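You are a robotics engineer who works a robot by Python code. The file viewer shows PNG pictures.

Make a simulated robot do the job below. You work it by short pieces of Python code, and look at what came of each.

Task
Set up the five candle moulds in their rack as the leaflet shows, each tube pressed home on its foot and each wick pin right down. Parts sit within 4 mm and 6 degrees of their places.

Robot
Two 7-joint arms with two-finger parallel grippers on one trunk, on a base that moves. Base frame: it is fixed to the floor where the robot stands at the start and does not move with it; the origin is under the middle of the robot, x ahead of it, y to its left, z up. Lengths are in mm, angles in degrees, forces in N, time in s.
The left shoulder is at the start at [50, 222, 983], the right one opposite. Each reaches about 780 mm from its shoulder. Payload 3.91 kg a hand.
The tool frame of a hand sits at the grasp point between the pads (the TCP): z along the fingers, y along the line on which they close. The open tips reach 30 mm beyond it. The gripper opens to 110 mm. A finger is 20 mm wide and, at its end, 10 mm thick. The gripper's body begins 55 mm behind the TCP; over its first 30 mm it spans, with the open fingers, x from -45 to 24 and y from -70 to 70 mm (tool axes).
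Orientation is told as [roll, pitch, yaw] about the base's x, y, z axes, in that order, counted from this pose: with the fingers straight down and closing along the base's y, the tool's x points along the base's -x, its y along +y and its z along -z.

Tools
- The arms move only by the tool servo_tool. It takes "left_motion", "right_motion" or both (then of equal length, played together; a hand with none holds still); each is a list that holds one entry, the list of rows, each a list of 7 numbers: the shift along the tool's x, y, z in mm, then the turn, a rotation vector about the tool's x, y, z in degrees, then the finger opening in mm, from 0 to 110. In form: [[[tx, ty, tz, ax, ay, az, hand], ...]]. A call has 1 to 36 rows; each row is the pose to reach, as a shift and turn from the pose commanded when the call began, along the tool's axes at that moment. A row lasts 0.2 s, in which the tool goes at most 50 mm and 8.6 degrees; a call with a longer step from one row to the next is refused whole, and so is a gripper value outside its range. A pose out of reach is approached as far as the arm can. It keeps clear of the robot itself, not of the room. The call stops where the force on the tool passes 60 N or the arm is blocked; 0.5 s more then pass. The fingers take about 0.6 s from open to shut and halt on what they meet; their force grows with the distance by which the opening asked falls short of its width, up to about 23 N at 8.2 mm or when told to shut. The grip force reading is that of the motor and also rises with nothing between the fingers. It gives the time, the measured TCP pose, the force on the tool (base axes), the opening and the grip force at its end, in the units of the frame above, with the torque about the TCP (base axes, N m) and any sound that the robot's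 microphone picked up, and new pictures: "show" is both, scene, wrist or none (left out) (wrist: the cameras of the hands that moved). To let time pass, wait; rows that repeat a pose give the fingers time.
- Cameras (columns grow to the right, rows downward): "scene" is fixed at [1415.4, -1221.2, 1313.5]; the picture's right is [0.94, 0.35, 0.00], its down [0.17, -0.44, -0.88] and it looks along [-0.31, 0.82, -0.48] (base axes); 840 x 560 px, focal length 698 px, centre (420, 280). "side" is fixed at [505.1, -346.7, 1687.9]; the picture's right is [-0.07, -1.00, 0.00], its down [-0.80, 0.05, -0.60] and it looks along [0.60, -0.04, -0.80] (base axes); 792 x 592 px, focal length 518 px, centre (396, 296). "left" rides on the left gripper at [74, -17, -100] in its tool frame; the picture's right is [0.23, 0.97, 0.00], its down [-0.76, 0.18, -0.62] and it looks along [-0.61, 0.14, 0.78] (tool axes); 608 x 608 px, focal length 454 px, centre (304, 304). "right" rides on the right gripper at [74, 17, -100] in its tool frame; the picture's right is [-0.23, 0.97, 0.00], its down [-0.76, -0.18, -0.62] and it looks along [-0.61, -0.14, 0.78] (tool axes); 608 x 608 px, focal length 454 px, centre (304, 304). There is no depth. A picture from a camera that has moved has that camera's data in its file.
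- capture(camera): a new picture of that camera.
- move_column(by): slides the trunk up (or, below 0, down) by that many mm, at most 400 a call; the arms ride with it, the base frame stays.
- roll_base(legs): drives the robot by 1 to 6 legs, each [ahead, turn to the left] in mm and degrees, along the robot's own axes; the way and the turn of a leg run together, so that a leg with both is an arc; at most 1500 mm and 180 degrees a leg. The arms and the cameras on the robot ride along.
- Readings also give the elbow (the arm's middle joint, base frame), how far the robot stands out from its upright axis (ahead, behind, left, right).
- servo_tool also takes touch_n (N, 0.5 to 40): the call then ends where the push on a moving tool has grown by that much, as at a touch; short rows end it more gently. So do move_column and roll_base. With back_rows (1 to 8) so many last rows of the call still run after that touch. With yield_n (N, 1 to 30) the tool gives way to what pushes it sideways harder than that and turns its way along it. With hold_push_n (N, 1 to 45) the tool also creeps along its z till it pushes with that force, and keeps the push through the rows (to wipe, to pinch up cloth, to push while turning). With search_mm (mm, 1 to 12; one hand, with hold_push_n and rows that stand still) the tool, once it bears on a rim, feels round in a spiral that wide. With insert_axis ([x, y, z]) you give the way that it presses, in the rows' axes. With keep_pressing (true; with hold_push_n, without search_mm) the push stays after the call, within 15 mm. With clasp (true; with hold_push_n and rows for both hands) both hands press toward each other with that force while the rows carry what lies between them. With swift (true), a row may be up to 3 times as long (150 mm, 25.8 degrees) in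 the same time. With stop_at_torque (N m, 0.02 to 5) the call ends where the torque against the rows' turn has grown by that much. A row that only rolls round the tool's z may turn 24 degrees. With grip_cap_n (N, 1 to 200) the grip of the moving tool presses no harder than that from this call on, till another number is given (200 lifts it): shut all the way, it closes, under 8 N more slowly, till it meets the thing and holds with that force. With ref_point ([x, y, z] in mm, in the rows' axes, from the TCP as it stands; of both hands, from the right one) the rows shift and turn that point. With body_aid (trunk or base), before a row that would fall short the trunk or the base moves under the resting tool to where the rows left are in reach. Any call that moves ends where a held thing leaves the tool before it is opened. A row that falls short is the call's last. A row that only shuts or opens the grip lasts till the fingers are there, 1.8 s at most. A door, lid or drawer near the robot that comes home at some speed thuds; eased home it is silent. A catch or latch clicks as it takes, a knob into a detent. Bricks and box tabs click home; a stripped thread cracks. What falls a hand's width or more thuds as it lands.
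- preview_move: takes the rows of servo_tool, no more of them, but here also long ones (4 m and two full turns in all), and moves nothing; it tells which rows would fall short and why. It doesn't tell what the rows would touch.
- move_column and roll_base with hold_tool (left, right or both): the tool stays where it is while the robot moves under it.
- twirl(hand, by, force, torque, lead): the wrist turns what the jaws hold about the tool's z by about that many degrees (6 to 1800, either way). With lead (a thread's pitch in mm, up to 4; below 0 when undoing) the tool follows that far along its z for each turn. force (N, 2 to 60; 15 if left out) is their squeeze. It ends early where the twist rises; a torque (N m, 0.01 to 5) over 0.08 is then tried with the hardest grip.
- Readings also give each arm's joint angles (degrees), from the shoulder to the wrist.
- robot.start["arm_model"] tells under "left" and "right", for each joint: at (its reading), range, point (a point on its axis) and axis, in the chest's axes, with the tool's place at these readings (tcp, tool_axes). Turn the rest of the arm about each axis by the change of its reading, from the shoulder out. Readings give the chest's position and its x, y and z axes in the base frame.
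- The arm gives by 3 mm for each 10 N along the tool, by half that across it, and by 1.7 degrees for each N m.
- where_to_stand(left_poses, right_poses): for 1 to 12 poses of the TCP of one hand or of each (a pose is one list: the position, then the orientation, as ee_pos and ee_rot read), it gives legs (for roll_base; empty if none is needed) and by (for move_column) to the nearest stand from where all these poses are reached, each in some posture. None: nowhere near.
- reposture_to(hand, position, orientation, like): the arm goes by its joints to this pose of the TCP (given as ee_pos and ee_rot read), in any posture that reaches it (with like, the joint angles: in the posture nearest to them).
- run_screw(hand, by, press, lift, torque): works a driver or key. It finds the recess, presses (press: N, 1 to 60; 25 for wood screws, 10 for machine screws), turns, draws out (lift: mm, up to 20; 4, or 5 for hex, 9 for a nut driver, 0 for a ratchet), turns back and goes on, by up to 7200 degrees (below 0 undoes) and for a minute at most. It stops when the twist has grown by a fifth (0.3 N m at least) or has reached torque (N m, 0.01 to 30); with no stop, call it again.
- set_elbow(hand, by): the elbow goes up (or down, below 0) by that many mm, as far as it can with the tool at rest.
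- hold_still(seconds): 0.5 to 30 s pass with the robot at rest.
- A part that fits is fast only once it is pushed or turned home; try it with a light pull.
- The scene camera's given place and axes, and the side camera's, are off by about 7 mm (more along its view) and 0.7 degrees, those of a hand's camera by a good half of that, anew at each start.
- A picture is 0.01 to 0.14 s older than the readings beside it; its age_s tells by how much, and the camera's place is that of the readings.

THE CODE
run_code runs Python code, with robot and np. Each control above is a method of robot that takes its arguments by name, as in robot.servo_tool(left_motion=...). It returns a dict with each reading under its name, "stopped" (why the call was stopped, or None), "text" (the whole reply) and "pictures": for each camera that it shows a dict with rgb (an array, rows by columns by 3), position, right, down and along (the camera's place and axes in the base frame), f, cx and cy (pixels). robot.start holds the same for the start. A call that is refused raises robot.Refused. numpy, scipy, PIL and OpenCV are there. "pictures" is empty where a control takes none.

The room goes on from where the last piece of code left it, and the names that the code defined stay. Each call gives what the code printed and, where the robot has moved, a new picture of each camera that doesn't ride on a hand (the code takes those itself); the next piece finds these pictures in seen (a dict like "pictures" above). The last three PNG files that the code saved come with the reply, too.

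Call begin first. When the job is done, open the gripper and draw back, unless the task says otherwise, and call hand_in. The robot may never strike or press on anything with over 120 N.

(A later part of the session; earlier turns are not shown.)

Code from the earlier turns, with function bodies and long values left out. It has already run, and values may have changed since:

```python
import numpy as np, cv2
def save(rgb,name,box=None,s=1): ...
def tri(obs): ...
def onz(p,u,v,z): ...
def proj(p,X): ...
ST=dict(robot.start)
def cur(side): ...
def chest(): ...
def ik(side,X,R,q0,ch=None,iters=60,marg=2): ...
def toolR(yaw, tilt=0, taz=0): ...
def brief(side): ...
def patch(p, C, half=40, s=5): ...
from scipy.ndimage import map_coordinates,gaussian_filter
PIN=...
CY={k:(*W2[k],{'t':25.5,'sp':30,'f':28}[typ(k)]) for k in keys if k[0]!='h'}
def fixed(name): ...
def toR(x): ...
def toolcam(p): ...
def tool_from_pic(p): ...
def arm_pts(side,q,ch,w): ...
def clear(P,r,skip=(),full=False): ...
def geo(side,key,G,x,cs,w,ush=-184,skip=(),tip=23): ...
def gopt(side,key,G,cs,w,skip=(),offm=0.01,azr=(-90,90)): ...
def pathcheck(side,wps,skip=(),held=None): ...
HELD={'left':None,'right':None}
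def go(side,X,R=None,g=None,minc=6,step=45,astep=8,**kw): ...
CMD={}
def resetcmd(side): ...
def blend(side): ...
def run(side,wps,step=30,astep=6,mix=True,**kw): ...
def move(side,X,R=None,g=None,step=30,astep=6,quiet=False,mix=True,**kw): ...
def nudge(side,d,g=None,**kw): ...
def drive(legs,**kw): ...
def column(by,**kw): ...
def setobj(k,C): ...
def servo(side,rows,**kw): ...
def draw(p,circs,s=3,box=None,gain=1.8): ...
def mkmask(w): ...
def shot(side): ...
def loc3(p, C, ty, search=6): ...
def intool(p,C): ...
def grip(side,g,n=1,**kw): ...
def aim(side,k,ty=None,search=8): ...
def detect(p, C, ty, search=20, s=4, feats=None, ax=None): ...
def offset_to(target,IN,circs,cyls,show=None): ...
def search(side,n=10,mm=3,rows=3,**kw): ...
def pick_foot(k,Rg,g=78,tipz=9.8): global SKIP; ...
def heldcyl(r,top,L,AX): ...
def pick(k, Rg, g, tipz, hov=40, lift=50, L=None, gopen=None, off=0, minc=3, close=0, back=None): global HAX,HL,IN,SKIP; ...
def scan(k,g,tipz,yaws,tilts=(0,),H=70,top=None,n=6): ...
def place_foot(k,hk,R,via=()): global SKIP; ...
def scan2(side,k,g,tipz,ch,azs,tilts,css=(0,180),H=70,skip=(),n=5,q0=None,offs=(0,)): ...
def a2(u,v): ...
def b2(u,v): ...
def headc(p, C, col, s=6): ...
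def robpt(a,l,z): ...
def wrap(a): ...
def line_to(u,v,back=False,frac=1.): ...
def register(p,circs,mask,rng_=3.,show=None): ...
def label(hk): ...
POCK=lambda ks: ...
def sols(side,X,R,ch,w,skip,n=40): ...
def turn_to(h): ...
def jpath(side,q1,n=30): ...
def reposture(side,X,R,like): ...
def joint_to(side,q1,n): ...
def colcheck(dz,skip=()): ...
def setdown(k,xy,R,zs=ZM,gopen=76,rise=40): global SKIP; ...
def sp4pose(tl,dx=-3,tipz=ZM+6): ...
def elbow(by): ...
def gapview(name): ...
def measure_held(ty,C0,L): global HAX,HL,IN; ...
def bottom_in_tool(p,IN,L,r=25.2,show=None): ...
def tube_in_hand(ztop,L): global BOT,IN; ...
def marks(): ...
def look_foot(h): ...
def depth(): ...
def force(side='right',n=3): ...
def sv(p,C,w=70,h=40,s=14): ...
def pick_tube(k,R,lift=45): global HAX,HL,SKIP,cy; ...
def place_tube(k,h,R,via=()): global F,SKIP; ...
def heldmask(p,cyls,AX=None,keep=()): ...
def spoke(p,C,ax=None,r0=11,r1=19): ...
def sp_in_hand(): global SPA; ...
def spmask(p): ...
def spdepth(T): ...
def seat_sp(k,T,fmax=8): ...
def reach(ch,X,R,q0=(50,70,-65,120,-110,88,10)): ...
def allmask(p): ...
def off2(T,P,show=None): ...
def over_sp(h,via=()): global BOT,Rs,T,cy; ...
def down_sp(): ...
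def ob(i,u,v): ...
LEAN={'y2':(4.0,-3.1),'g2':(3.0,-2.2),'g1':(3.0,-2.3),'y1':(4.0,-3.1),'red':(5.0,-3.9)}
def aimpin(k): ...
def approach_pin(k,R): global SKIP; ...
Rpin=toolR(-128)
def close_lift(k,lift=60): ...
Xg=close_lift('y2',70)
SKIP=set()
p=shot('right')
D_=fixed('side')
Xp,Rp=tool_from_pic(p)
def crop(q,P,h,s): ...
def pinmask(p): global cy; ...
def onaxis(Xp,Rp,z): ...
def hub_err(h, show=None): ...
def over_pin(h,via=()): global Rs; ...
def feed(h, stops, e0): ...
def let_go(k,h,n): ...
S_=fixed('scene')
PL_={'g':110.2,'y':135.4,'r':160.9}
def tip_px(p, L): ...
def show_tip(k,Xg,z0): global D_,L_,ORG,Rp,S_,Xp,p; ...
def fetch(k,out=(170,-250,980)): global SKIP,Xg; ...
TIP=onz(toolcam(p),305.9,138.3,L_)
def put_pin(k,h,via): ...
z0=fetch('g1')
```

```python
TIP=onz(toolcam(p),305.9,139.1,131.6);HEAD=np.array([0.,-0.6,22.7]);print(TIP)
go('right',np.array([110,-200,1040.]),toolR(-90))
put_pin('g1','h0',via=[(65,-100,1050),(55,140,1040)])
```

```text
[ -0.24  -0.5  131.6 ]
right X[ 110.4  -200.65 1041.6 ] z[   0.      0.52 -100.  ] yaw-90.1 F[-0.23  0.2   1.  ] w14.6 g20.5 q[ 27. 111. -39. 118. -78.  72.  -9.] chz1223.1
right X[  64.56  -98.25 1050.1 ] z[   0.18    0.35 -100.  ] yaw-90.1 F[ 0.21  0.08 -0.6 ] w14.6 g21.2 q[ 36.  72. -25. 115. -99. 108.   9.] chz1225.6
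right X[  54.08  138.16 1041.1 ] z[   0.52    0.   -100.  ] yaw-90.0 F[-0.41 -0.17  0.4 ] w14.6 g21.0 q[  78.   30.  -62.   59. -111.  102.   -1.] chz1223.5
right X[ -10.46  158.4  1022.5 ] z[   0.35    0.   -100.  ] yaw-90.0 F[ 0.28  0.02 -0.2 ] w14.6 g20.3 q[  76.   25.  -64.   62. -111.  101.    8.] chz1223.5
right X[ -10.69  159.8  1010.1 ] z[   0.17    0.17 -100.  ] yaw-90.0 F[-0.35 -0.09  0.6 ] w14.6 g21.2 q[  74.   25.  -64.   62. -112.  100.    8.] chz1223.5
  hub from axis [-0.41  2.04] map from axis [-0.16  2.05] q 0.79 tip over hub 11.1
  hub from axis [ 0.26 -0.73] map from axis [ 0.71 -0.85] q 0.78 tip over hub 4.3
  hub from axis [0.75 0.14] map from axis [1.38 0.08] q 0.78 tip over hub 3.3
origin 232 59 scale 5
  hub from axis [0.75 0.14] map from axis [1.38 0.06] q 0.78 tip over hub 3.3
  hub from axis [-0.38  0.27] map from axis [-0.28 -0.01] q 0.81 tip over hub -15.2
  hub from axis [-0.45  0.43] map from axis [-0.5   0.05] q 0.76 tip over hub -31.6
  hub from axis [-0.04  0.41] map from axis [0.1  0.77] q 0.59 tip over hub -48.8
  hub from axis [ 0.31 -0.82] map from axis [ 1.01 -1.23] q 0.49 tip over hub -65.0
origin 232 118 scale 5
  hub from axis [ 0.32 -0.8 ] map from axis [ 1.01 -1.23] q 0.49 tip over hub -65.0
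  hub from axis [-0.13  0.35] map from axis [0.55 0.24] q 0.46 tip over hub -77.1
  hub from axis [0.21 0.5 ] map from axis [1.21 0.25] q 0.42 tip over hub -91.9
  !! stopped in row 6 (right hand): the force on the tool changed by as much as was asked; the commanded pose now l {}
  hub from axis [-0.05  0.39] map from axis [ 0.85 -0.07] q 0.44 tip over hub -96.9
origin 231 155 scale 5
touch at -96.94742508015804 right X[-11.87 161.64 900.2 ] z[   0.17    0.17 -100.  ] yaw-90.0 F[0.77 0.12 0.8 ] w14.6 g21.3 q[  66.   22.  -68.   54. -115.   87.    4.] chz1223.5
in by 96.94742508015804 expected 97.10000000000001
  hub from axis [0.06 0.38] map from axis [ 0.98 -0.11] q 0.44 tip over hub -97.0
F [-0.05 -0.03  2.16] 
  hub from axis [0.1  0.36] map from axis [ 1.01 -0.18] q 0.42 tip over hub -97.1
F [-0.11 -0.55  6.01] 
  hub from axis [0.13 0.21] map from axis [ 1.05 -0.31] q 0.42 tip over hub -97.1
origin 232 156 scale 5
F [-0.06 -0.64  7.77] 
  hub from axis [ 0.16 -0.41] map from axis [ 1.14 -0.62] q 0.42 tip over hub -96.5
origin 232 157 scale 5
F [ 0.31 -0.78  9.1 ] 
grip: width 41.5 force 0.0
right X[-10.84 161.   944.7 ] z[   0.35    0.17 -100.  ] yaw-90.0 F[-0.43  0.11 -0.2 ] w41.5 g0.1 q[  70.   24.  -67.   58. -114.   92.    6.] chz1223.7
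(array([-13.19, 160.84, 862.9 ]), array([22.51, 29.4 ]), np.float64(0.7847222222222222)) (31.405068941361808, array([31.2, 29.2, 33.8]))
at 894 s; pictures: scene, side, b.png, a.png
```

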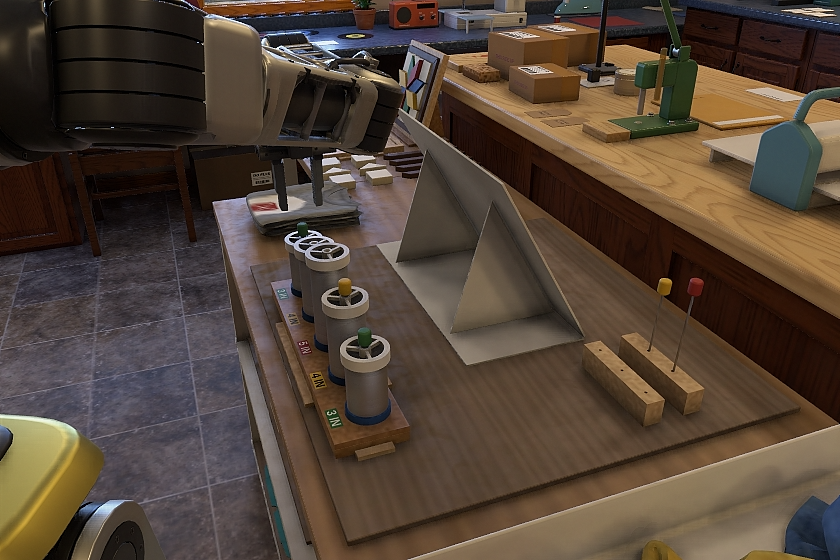

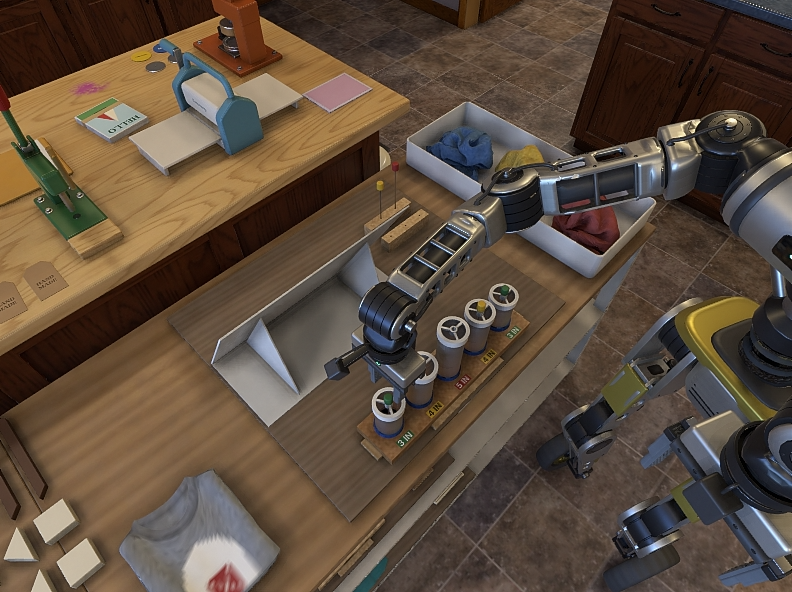

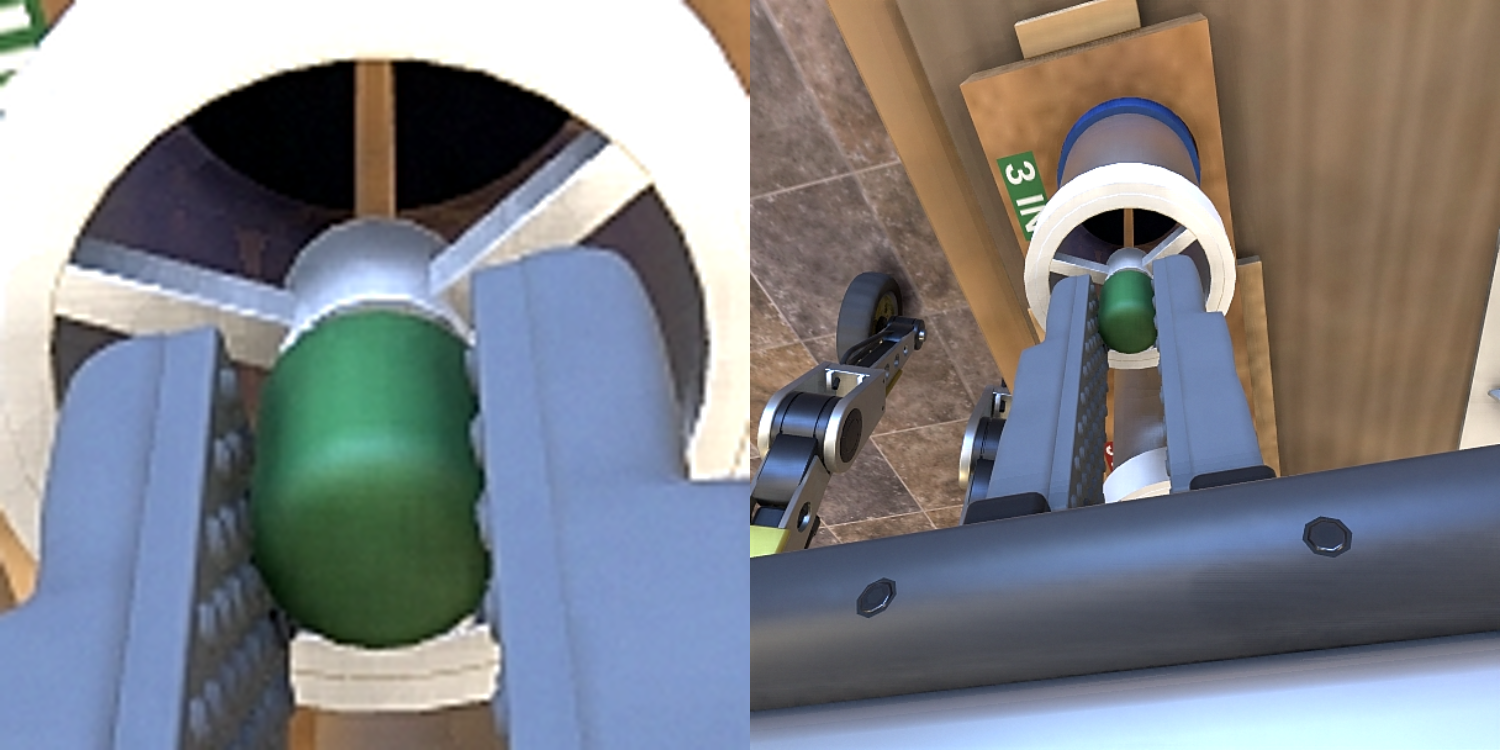

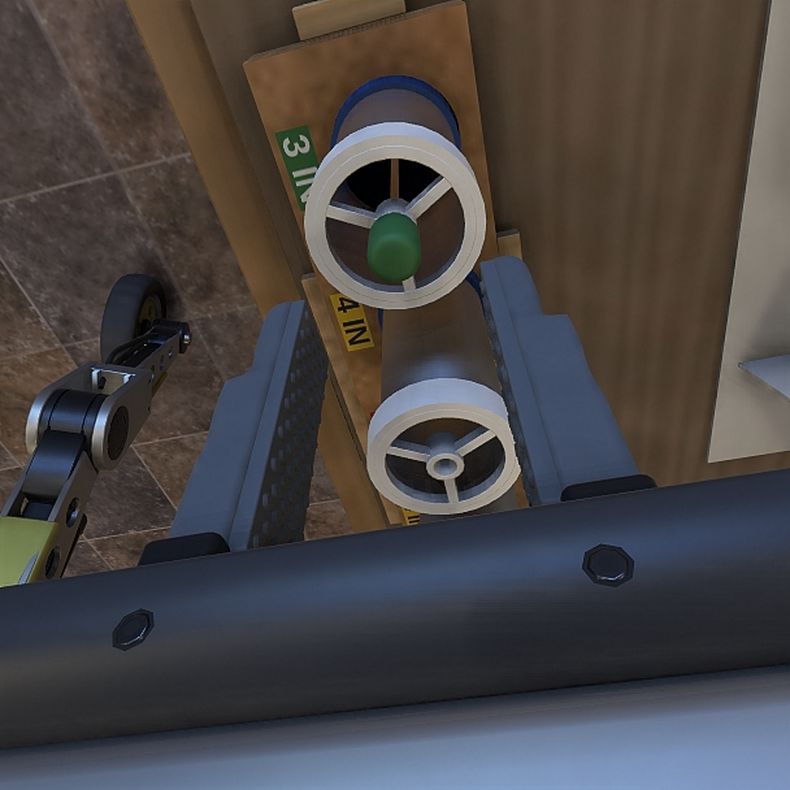

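```python
go('right',np.array([0,150,1010.]),toolR(-90))
go('right',np.array([60,-100,1030.]),toolR(-100))
go('right',np.array([200,-230,1010.]),Rpin,g=42)
for k in('y1','red'):
  for tl in(6,8,10,12,15):
    R=toolR(-128,tl,52);out=[]
    for dz in(0,70):
        X=PIN[k]-np.r_[LEAN[k],0]-23*R[:,2]+[0,0,dz];q,e=ik('right',X,R,ST['right_joint angles'],marg=4)
        out.append((round(e,1),np.round(q),clear(*arm_pts('right',q,chest(),42),(k,))))
    print(k,tl,out)
print(R)
```

```text
right X[   0.46  149.17 1011.  ] z[   0.35    0.17 -100.  ] yaw-90.0 F[ 0.24 -0.48 -0.3 ] w41.5 g0.1 q[  75.   28.  -65.   64. -110.  100.    8.] chz1223.7
right X[  60.37 -101.49 1029.1 ] z[ -1.     0.35 -99.99] yaw-99.7 F[ 0.12  0.29 -1.1 ] w41.5 g0.0 q[ 56.  80. -54. 116. -94.  94.  20.] chz1223.7
right X[ 199.77 -227.05 1007.7 ] z[  -0.27    0.22 -100.  ] yaw-128.2 F[-0.57  0.11 -0.3 ] w41.5 g0.1 q[ 48. 102. -60.  98. -84.  77.  12.] chz1223.7
y1 6 [(np.float64(0.1), array([ 62.,  60., -60.,  17., -96.,  74., -33.]), (np.float64(15.148026924063068), 'red', np.float64(102.37878848906362))), (np.float64(0.2), array([  64.,   68.,  -52.,   32., -104.,   83.,  -25.]), (np.float64(36.073403675628434), 'red', np.float64(129.0327886070896)))]
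y1 8 [(np.float64(0.0), array([ 58.,  65., -60.,  26., -92.,  71., -29.]), (np.float64(14.030394437056884), 'red', np.float64(102.4524843711965))), (np.float64(0.1), array([  61.,   71.,  -53.,   37., -100.,   81.,  -23.]), (np.float64(36.02170388417998), 'red', np.float64(129.1645812501264)))]
y1 10 [(np.float64(0.2), array([ 55.,  68., -61.,  31., -89.,  68., -27.]), (np.float64(12.828854017798228), 'red', np.float64(102.45189732230821))), (np.float64(0.0), array([ 59.,  73., -54.,  40., -97.,  78., -22.]), (np.float64(35.963554786032425), 'red', np.float64(129.13515919012477)))]
y1 12 [(np.float64(0.1), array([ 53.,  70., -62.,  36., -86.,  65., -25.]), (np.float64(11.386009263095676), 'red', np.float64(102.5561886176606))), (np.float64(0.0), array([ 57.,  76., -55.,  44., -93.,  75., -21.]), (np.float64(35.90677730131919), 'red', np.float64(129.0665231401844)))]
y1 15 [(np.float64(0.0), array([ 51.,  74., -64.,  41., -82.,  61., -24.]), (np.float64(9.077319905553793), 'red', np.float64(102.67787427446268))), (np.float64(0.0), array([ 54.,  79., -56.,  48., -89.,  70., -19.]), (np.float64(35.83114354996985), 'red', np.float64(128.957646305676)))]
red 6 [(np.float64(0.1), array([ 55.,  73., -61.,  33., -89.,  74., -29.]), (np.float64(23.124797862797774), 'y1', np.float64(149.43062503529342))), (np.float64(0.1), array([ 59.,  77., -51.,  40., -98.,  85., -26.]), (np.float64(81.21224257881224), 'y1', np.float64(171.62000351173586)))]
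red 8 [(np.float64(0.1), array([ 53.,  76., -62.,  37., -85.,  71., -28.]), (np.float64(23.131915303442394), 'y1', np.float64(149.49572632149716))), (np.float64(0.0), array([ 57.,  80., -52.,  43., -94.,  82., -25.]), (np.float64(81.38685506486809), 'y1', np.float64(171.69542575459408)))]
red 10 [(np.float64(0.0), array([ 52.,  78., -63.,  41., -82.,  68., -27.]), (np.float64(23.170345941308604), 'y1', np.float64(149.55048108812755))), (np.float64(0.0), array([ 55.,  82., -54.,  46., -90.,  79., -24.]), (np.float64(81.56638795018407), 'y1', np.float64(171.76563097779362)))]
red 12 [(np.float64(0.0), array([ 51.,  80., -65.,  44., -78.,  65., -27.]), (np.float64(23.226644185148757), 'y1', np.float64(149.6023052035667))), (np.float64(0.0), array([ 54.,  84., -56.,  49., -87.,  76., -23.]), (np.float64(81.74974413787311), 'y1', np.float64(171.83400963882818)))]
red 15 [(np.float64(0.0), array([ 49.,  83., -68.,  48., -74.,  60., -26.]), (np.float64(23.33375674451066), 'y1', np.float64(149.6805401540626))), (np.float64(0.0), array([ 53.,  87., -59.,  53., -82.,  70., -23.]), (np.float64(82.03083811410518), 'y1', np.float64(171.93636647293744)))]
[[ 0.59  0.79  0.16]
 [ 0.76 -0.62  0.2 ]
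 [ 0.26  0.   -0.97]]
at 898 s; pictures: scene, side
```

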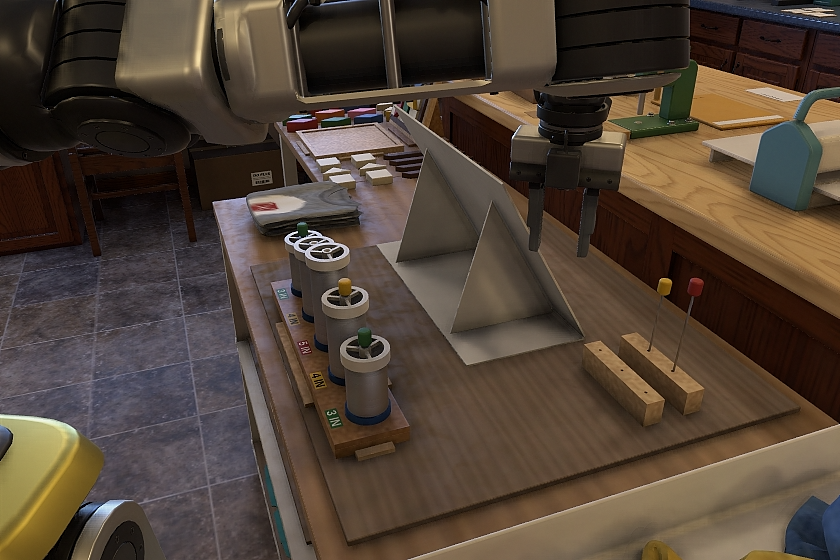

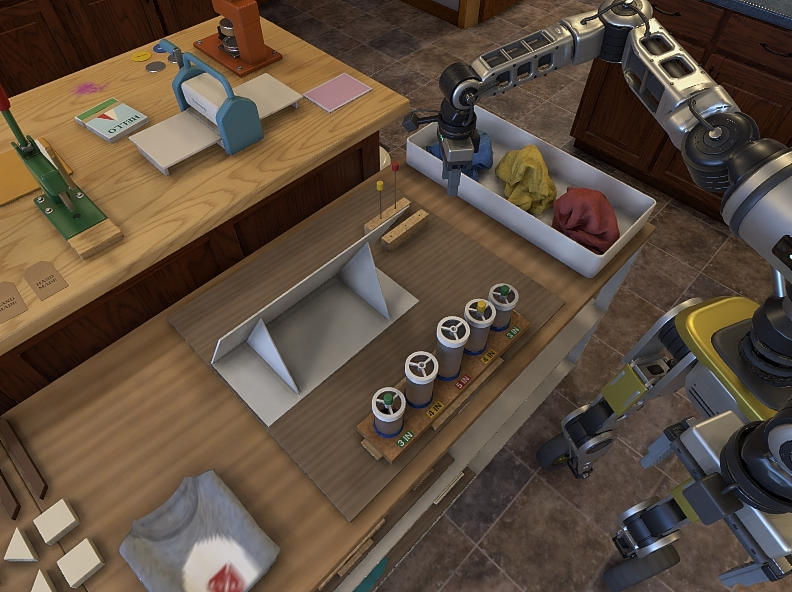

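```python
def approach_pin(k,R):
    global SKIP
    of=np.r_[LEAN[k],0]+23*R[:,2];X=PIN[k]-of
    go('right',X+[0,0,60],R,g=42);rel,p=aimpin(k);X[:2]=CMD['right'][0][:2]+rel[:2]-of[:2];SKIP={k}
    go('right',X+[0,0,24],R,g=42,mix=False,step=15);rel,p=aimpin(k);X[:2]=CMD['right'][0][:2]+rel[:2]-of[:2]
    go('right',X+[0,0,1],R,step=6,mix=False);rel,p=aimpin(k);e=rel[:2]-of[:2];print('  left over',e)
    nudge('right',(e[0]*.8,e[1]*.8,-1),quiet=True);rel,p=aimpin(k);print('  left over',rel[:2]-of[:2]);save(p['rgb'],'a.png',s=1.3)
    return p
Rpin=toolR(-128,6,52)
go('right',np.array([340,-250,1010.]),Rpin,g=42)
p=approach_pin('red',Rpin);Xp,Rp=tool_from_pic(p);o=headc(p,PIN['red'],'r');C=onz(p,*o[0],PIN['red'][2]);print(C)
save(patch(p,(C[0]-LEAN['red'][0],C[1]-LEAN['red'][1],784.5),12,25),'b.png')
```

```text
right X[ 339.73 -248.85 1009.4 ] z[  5.92   8.65 -99.45] yaw-128.2 F[-0.32  0.55 -0.2 ] w41.5 g0.0 q[ 51.  87. -53.  58. -88.  82. -16.] chz1223.7
right X[ 373.97 -249.18  994.  ] z[  6.16   8.67 -99.43] yaw-128.2 F[-0.29  0.12 -0.1 ] w41.5 g0.0 q[ 58.  76. -50.  38. -98.  84. -27.] chz1223.8
   red off map [-0.36 -1.02] area 268
right X[ 373.78 -251.81  957.8 ] z[  6.07   8.3  -99.47] yaw-128.1 F[ 0.08 -0.21  0.2 ] w41.5 g0.0 q[ 53.  75. -51.  36. -95.  79. -28.] chz1223.5
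   red off map [-1.51 -0.01] area 270
right X[ 374.8  -251.11  934.2 ] z[  5.95   8.4  -99.47] yaw-128.2 F[0.07 0.08 0.  ] w41.5 g0.1 q[ 51.  72. -51.  32. -94.  76. -30.] chz1223.5
   red off map [-1.86 -0.63] area 276
  left over [-0.47  0.36]
   red off map [-1.58 -0.67] area 276
  left over [0.43 0.17]
[ 379.62 -253.07  910.1 ]
at 903 s; pictures: scene, side, a.png, b.png
```

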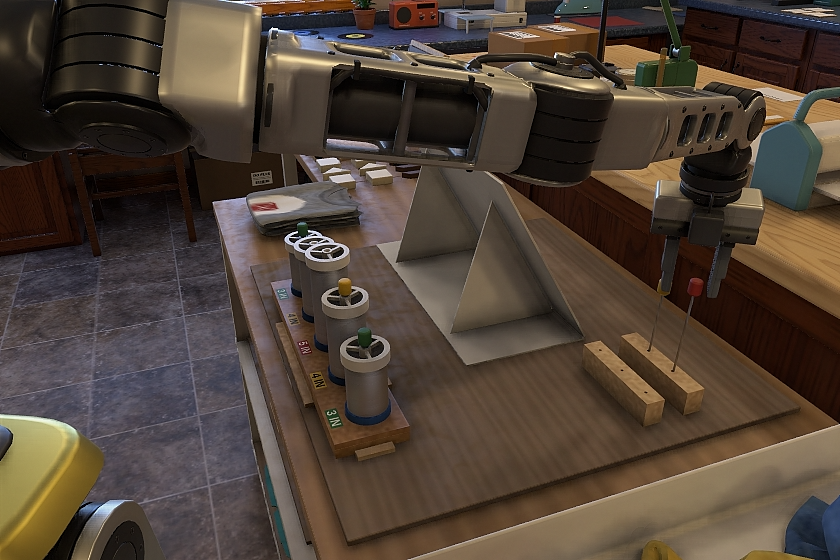

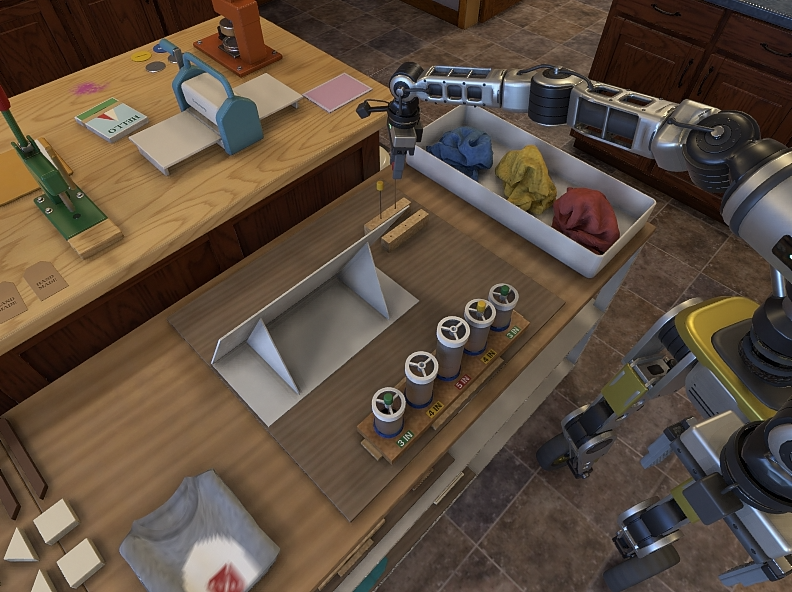

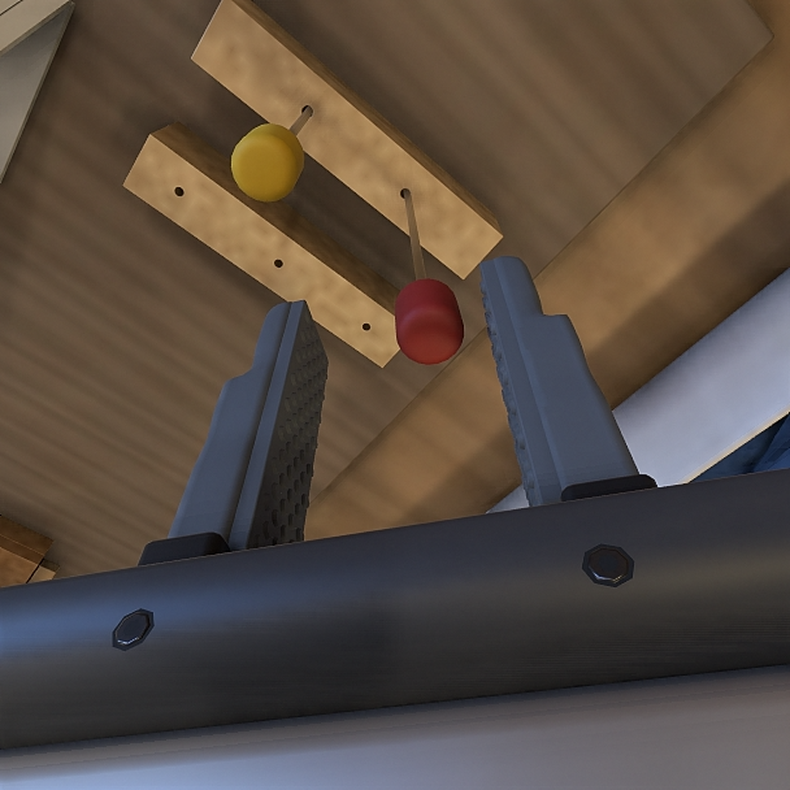

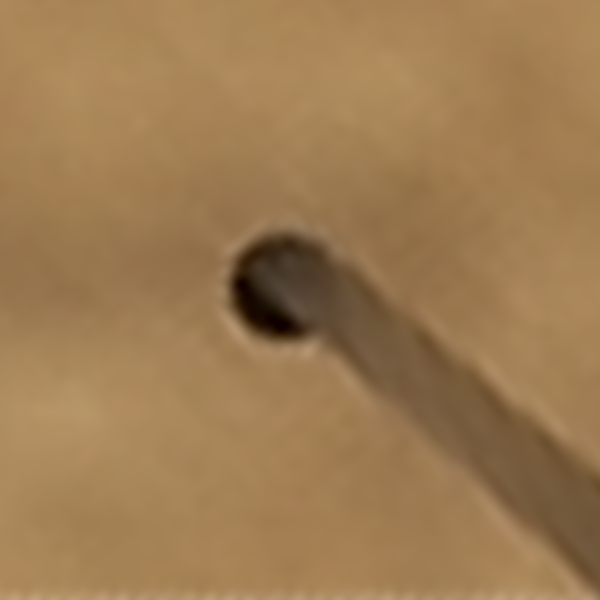

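```python
def show_tip2(k,Hd,Ax):
    global p,S_,D_,Xp,Rp,TIP0
    TIP0=Hd+Ax*(PL_[k[0]]-1.3)
    p=shot('right');S_=fixed('scene');D_=fixed('side');Xp,Rp=tool_from_pic(p);Pt=Xp+Rp@TIP0;ims=[]
    for q in(p,S_,D_):
        uv=proj(q,Pt);o=crop(q,Pt,25,10);c=(uv-np.floor(uv)+25)*10;print('   expected',uv);cv2.drawMarker(o,(int(c[0]),int(c[1])),(0,255,0),cv2.MARKER_CROSS,9);ims.append(o)
    save(np.hstack(ims),'b.png');o=headc(p,Xp+Rp@Hd,k[0]);print('tip0',TIP0,'head',None if o is None else onz(toolcam(p),*o[0],Hd[2]))
def take(k):
    global SKIP,Hd,Ax
    z0=PIN[k][2];Rg=cur('right')[1];Xg=close_lift(k,70);del CY[k];SKIP=set()
    Ax=Rg.T@np.array([0,0,-1.]);Hd=np.array([0,-.5,(Xg[2]-z0)/Ax[2]]);print(Hd,Ax)
    HELD['right']=heldcyl(3,Hd+7*Ax,PL_[k[0]]-5,Ax)
take('red')
go('right',np.array([340,-270,1020.]),Rpin)
go('right',np.array([170,-260,1010.]),toolR(-100,6,80));show_tip2('red',Hd,Ax)
```

```text
grip: width 14.7 force 21.3
F [-0.18 -0.24  0.05]
right X[ 374.01 -250.94  969.4 ] z[  6.19   8.43 -99.45] yaw-128.2 F[-0.29  0.12 -0.5 ] w14.7 g21.0 q[ 54.  75. -51.  37. -96.  81. -27.] chz1223.5
right X[ 372.62 -251.46 1002.7 ] z[  6.08   8.29 -99.47] yaw-128.2 F[ 0.38 -0.33 -0.7 ] w14.7 g21.0 q[ 58.  77. -50.  40. -98.  85. -26.] chz1223.5
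[ 0.   -0.5  23.16] [-0.1   0.    0.99]
right X[ 341.24 -270.58 1022.  ] z[  6.21   8.2  -99.47] yaw-128.1 F[-1.01  0.22 -0.2 ] w14.7 g20.3 q[ 48.  91. -52.  59. -86.  81. -17.] chz1223.5
right X[ 170.4  -260.21 1006.2 ] z[  1.35   9.67 -99.52] yaw-100.0 F[ 0.41  0.31 -0.2 ] w14.7 g20.6 q[ 50. 114. -69. 109. -79.  64. -18.] chz1223.7
origin 287 112 scale 10
   expected [312.22 137.31]
origin 514 360 scale 10
   expected [539.03 385.91]
origin 437 212 scale 10
   expected [462.87 237.29]
tip0 [-16.68   0.05 181.89] head [-2.93 -0.76 23.16]
at 913 s; pictures: scene, side, a.png, b.png
```

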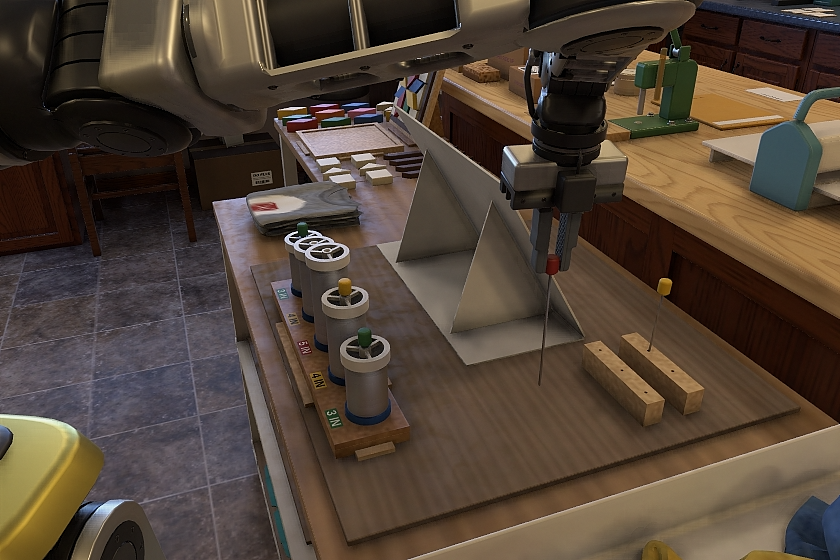

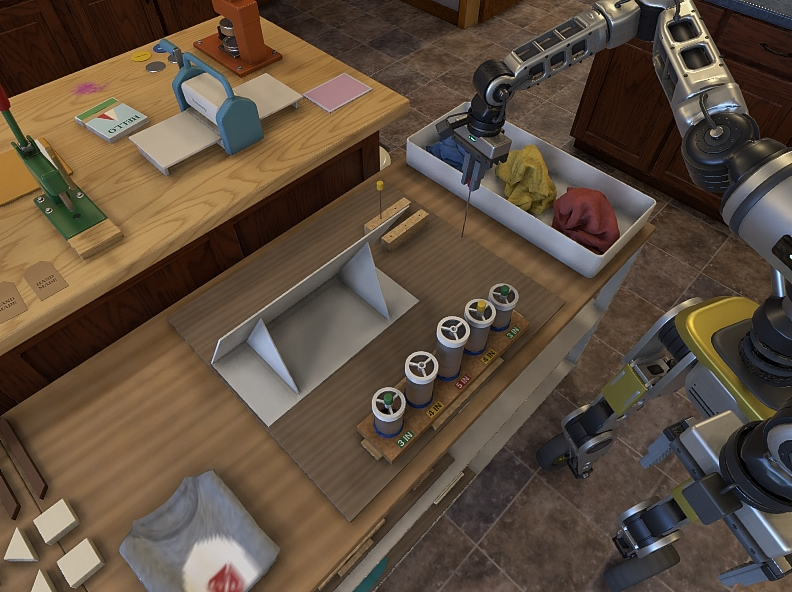

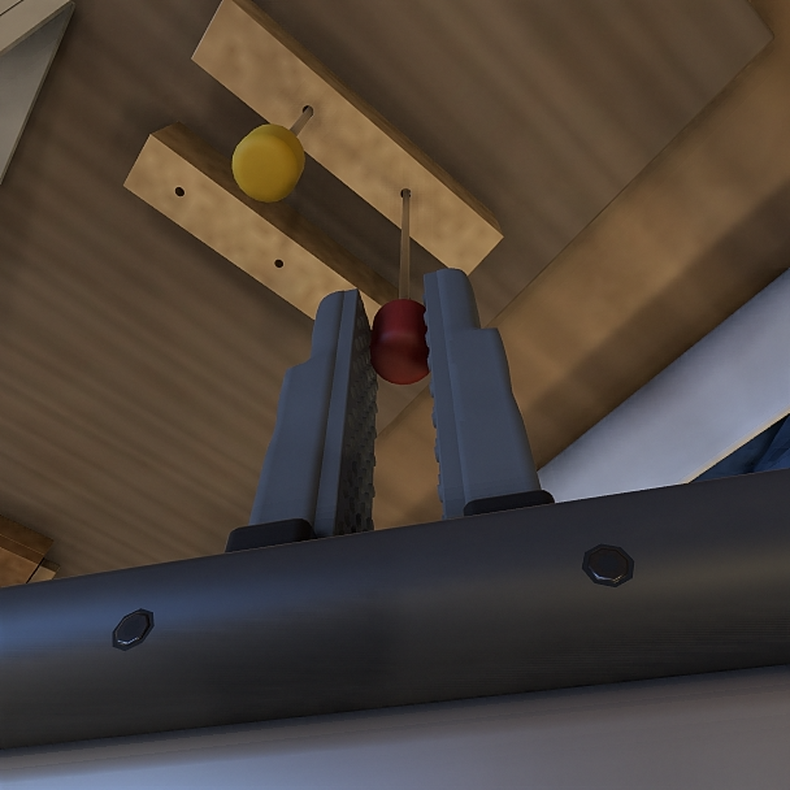

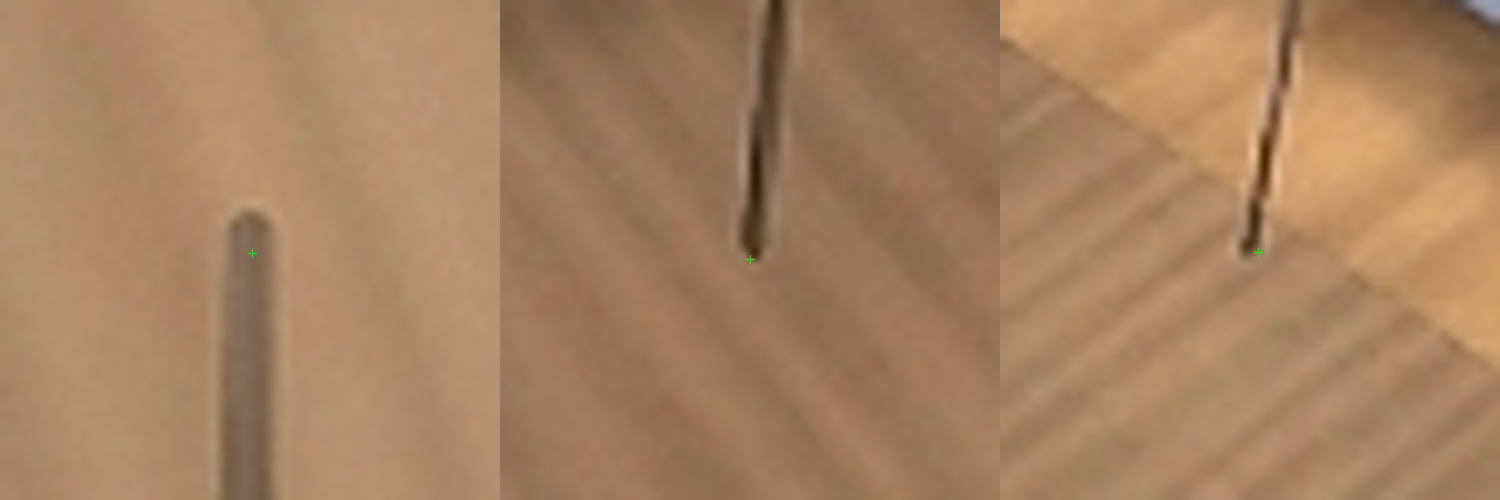

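```python
t3,res=tri([(p,312.0,135.3),(S_,539.2,385.4),(D_,461.8,237.0)]);print(Rp.T@(t3-Xp),res)
TIP=onz(toolcam(p),312.0,135.3,182.1);HEAD=np.array([-2.9,-0.5,23.]);print(TIP,np.linalg.norm(TIP-HEAD))
# cross-check of the axis: the rod in the side picture
for q in(S_,D_):
    o=crop(q,Xp+Rp@(HEAD+TIP)/2,70,6);uv0=np.floor(proj(q,Xp+Rp@(HEAD+TIP)/2))-70
    for t in np.linspace(0,1,12):
        c=(proj(q,Xp+Rp@(HEAD+(TIP-HEAD)*t))-uv0)*6;cv2.circle(o,(int(c[0]),int(c[1])),2,(0,255,0),-1)
    if q is S_:o1=o
save(np.hstack([o1,o]),'b.png')
go('right',np.array([120,-200,1120.]),toolR(-90,4.5,90))
print(over_pin('h2',via=[(60,-60,1135)]),brief('right'))
```

```text
[-15.25   0.93 181.84] [0.8, 0.6, 1.1]
[-15.51   0.17 182.1 ] 159.60009051257998
origin 474 257 scale 6
origin 396 141 scale 6
right X[ 120.34 -197.68 1118.1 ] z[  0.34   7.5  -99.72] yaw-89.9 F[0.39 0.59 0.  ] w14.7 g21.4 q[ 50. 108. -42. 115. -75.  89. -11.] chz1223.8
right X[  60.62  -59.31 1131.7 ] z[ -0.35   7.67 -99.7 ] yaw-90.0 F[-0.1   0.49  0.5 ] w14.7 g21.1 q[ 66.  68. -42. 108. -92. 113.  12.] chz1228.7
right X[ -10.87   -4.01 1122.2 ] z[ -0.52   7.67 -99.7 ] yaw-90.0 F[-1.05  0.93 -0.6 ] w14.7 g21.1 q[ 83.  58. -63. 109. -89. 107.  26.] chz1222.9
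right X[  -9.51   -3.08 1111.1 ] z[ -0.52   7.67 -99.7 ] yaw-90.0 F[-0.17  0.41 -1.7 ] w14.7 g21.1 q[ 81.  58. -64. 109. -90. 105.  26.] chz1222.9
  hub from axis [-0.92  1.62] map from axis [-0.47  1.9 ] q 0.78 tip over hub 11.8
  hub from axis [-0.62 -0.1 ] map from axis [0.02 0.19] q 0.78 tip over hub 4.4
  hub from axis [-0.68 -0.34] map from axis [-0.07 -0.2 ] q 0.79 tip over hub 3.8
origin 236 58 scale 5
(array([-0.68, -0.34]), array([-0.07, -0.2 ]), np.float64(3.7666900908127445)) right X[  -9.64   -1.1  1103.2 ] z[ -0.52   7.67 -99.7 ] yaw-90.0 F[-0.56 -0.18  0.1 ] w14.7 g20.6 q[ 80.  58. -64. 109. -91. 104.  26.] chz1222.9
at 919 s; pictures: scene, side, b.png, a.png
```

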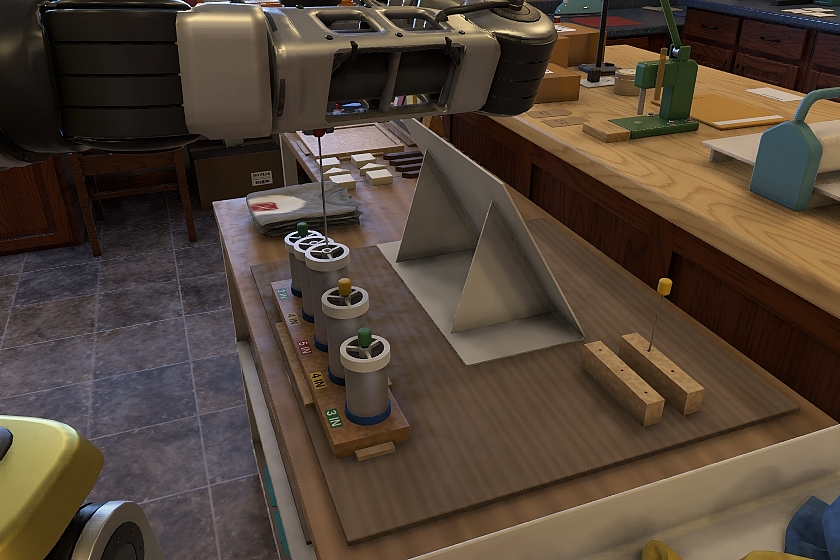

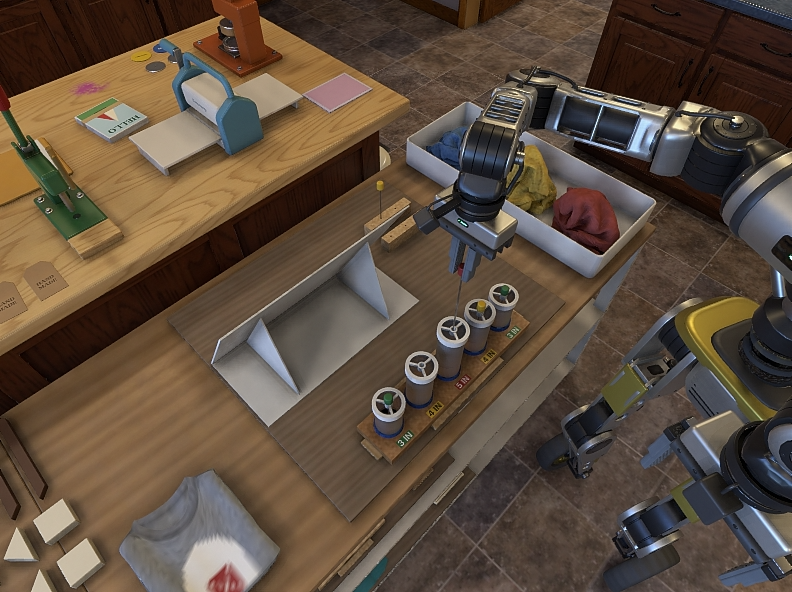

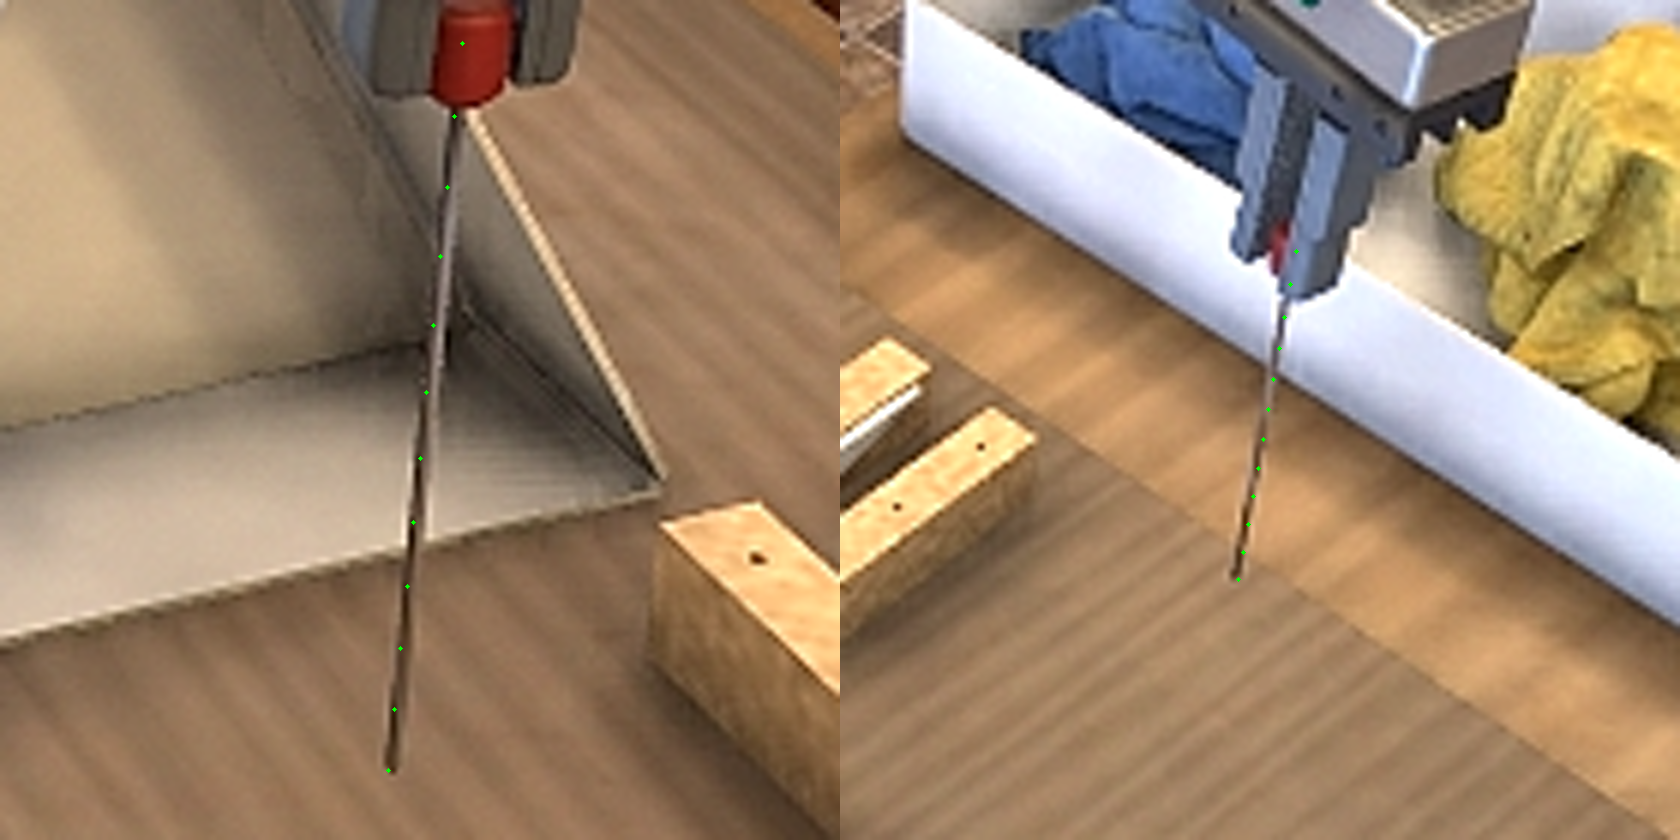

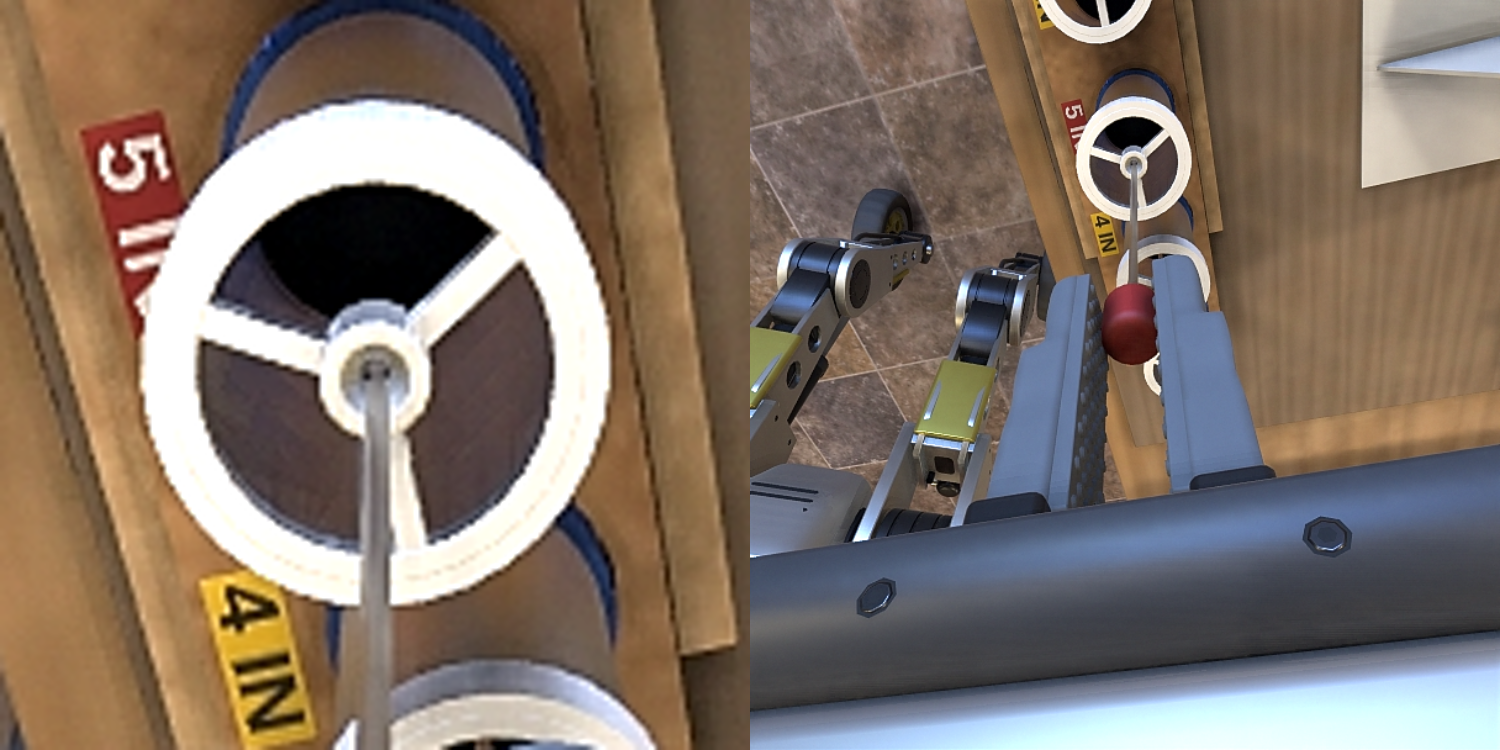

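```python
def down_pin(k,h):
    e,em,tz=hub_err(h)
    if np.hypot(*e)>1.3:raise RuntimeError('off centre')
    e0=np.clip(e-em,-1,1);full=PL_[k[0]]-13.1
    stops=[15]+list(np.linspace(15,full-31,int((full-46)/25)+2)[1:])
    tz=feed(h,stops,e0)
    if tz>-stops[-1]+4:raise RuntimeError('early touch')
    tz=feed(h,(full-20,full-7,full+6),e0);print('in by',-tz,'expected',full)
    if abs(tz+full)>3:raise RuntimeError('depth')
    for i in range(5):
        r=nudge('right',(0,0,-1.3),quiet=True);f=force();e,em,tz=hub_err(h,'b.png' if i>1 else None);print('F',f,r.get('heard',''))
        if f[2]>8:break
    let_go(k,h,i+1)
down_pin('red','h2')
```

```text
hub from axis [-0.67 -0.34] map from axis [-0.07 -0.2 ] q 0.79 tip over hub 3.8
  hub from axis [-0.68 -0.34] map from axis [-0.07 -0.21] q 0.79 tip over hub 3.8
  hub from axis [0.14 0.63] map from axis [1.15 0.63] q 0.78 tip over hub -15.0
  hub from axis [-0.09  0.35] map from axis [0.55 0.73] q 0.77 tip over hub -35.8
  hub from axis [-0.54 -0.13] map from axis [ 0.43 -0.19] q 0.72 tip over hub -56.2
  hub from axis [-0.31 -0.41] map from axis [ 0.94 -0.75] q 0.66 tip over hub -75.4
  hub from axis [-0.31  0.06] map from axis [0.08 0.06] q 0.49 tip over hub -96.0
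  hub from axis [0.23 0.08] map from axis [ 1.05 -0.05] q 0.44 tip over hub -117.4
origin 236 132 scale 5
  hub from axis [0.24 0.1 ] map from axis [ 1.05 -0.05] q 0.44 tip over hub -117.4
  hub from axis [ 0.09 -0.31] map from axis [ 0.91 -0.09] q 0.4 tip over hub -126.9
  hub from axis [ 0.43 -0.05] map from axis [ 0.43 -0.05] q 0.4 tip over hub -140.6
  !! stopped in row 7 (right hand): the force on the tool changed by as much as was asked; the commanded pose now l {}
  hub from axis [-0.37 -0.29] map from axis [ 0.03 -0.02] q 0.4 tip over hub -147.4
origin 234 166 scale 5
touch at -147.3529563810522 right X[-10.57  -2.01 951.1 ] z[ -0.36   7.67 -99.7 ] yaw-89.9 F[-0.07 -1.14 -0.1 ] w14.7 g20.7 q[  64.   59.  -74.  109. -106.   84.   24.] chz1222.5
in by 147.3529563810522 expected 147.8
  hub from axis [-0.35 -0.27] map from axis [ 0.06 -0.01] q 0.4 tip over hub -147.4
F [ 0.04 -0.06  2.12] 
  hub from axis [ 0.1  -0.03] map from axis [ 0.1  -0.03] q 0.4 tip over hub -147.5
F [ 0.   -0.3   4.72] 
  hub from axis [-0.25 -0.08] map from axis [-0.25 -0.08] q 0.4 tip over hub -147.2
origin 234 166 scale 5
F [-0.41 -0.2   8.44] 
grip: width 41.8 force 0.1
right X[-10.45  -0.52 996.3 ] z[ -0.52   7.67 -99.7 ] yaw-90.0 F[-0.13 -0.15 -0.1 ] w41.8 g0.1 q[  69.   60.  -71.  111. -101.   90.   24.] chz1222.2
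(array([-10.55,  -2.28, 913.7 ]), array([22.36, 29.21]), np.float64(0.7916666666666666)) (31.371142129748318, array([32. , 30.3, 31.9]))
at 944 s; pictures: scene, side, b.png, a.png
```

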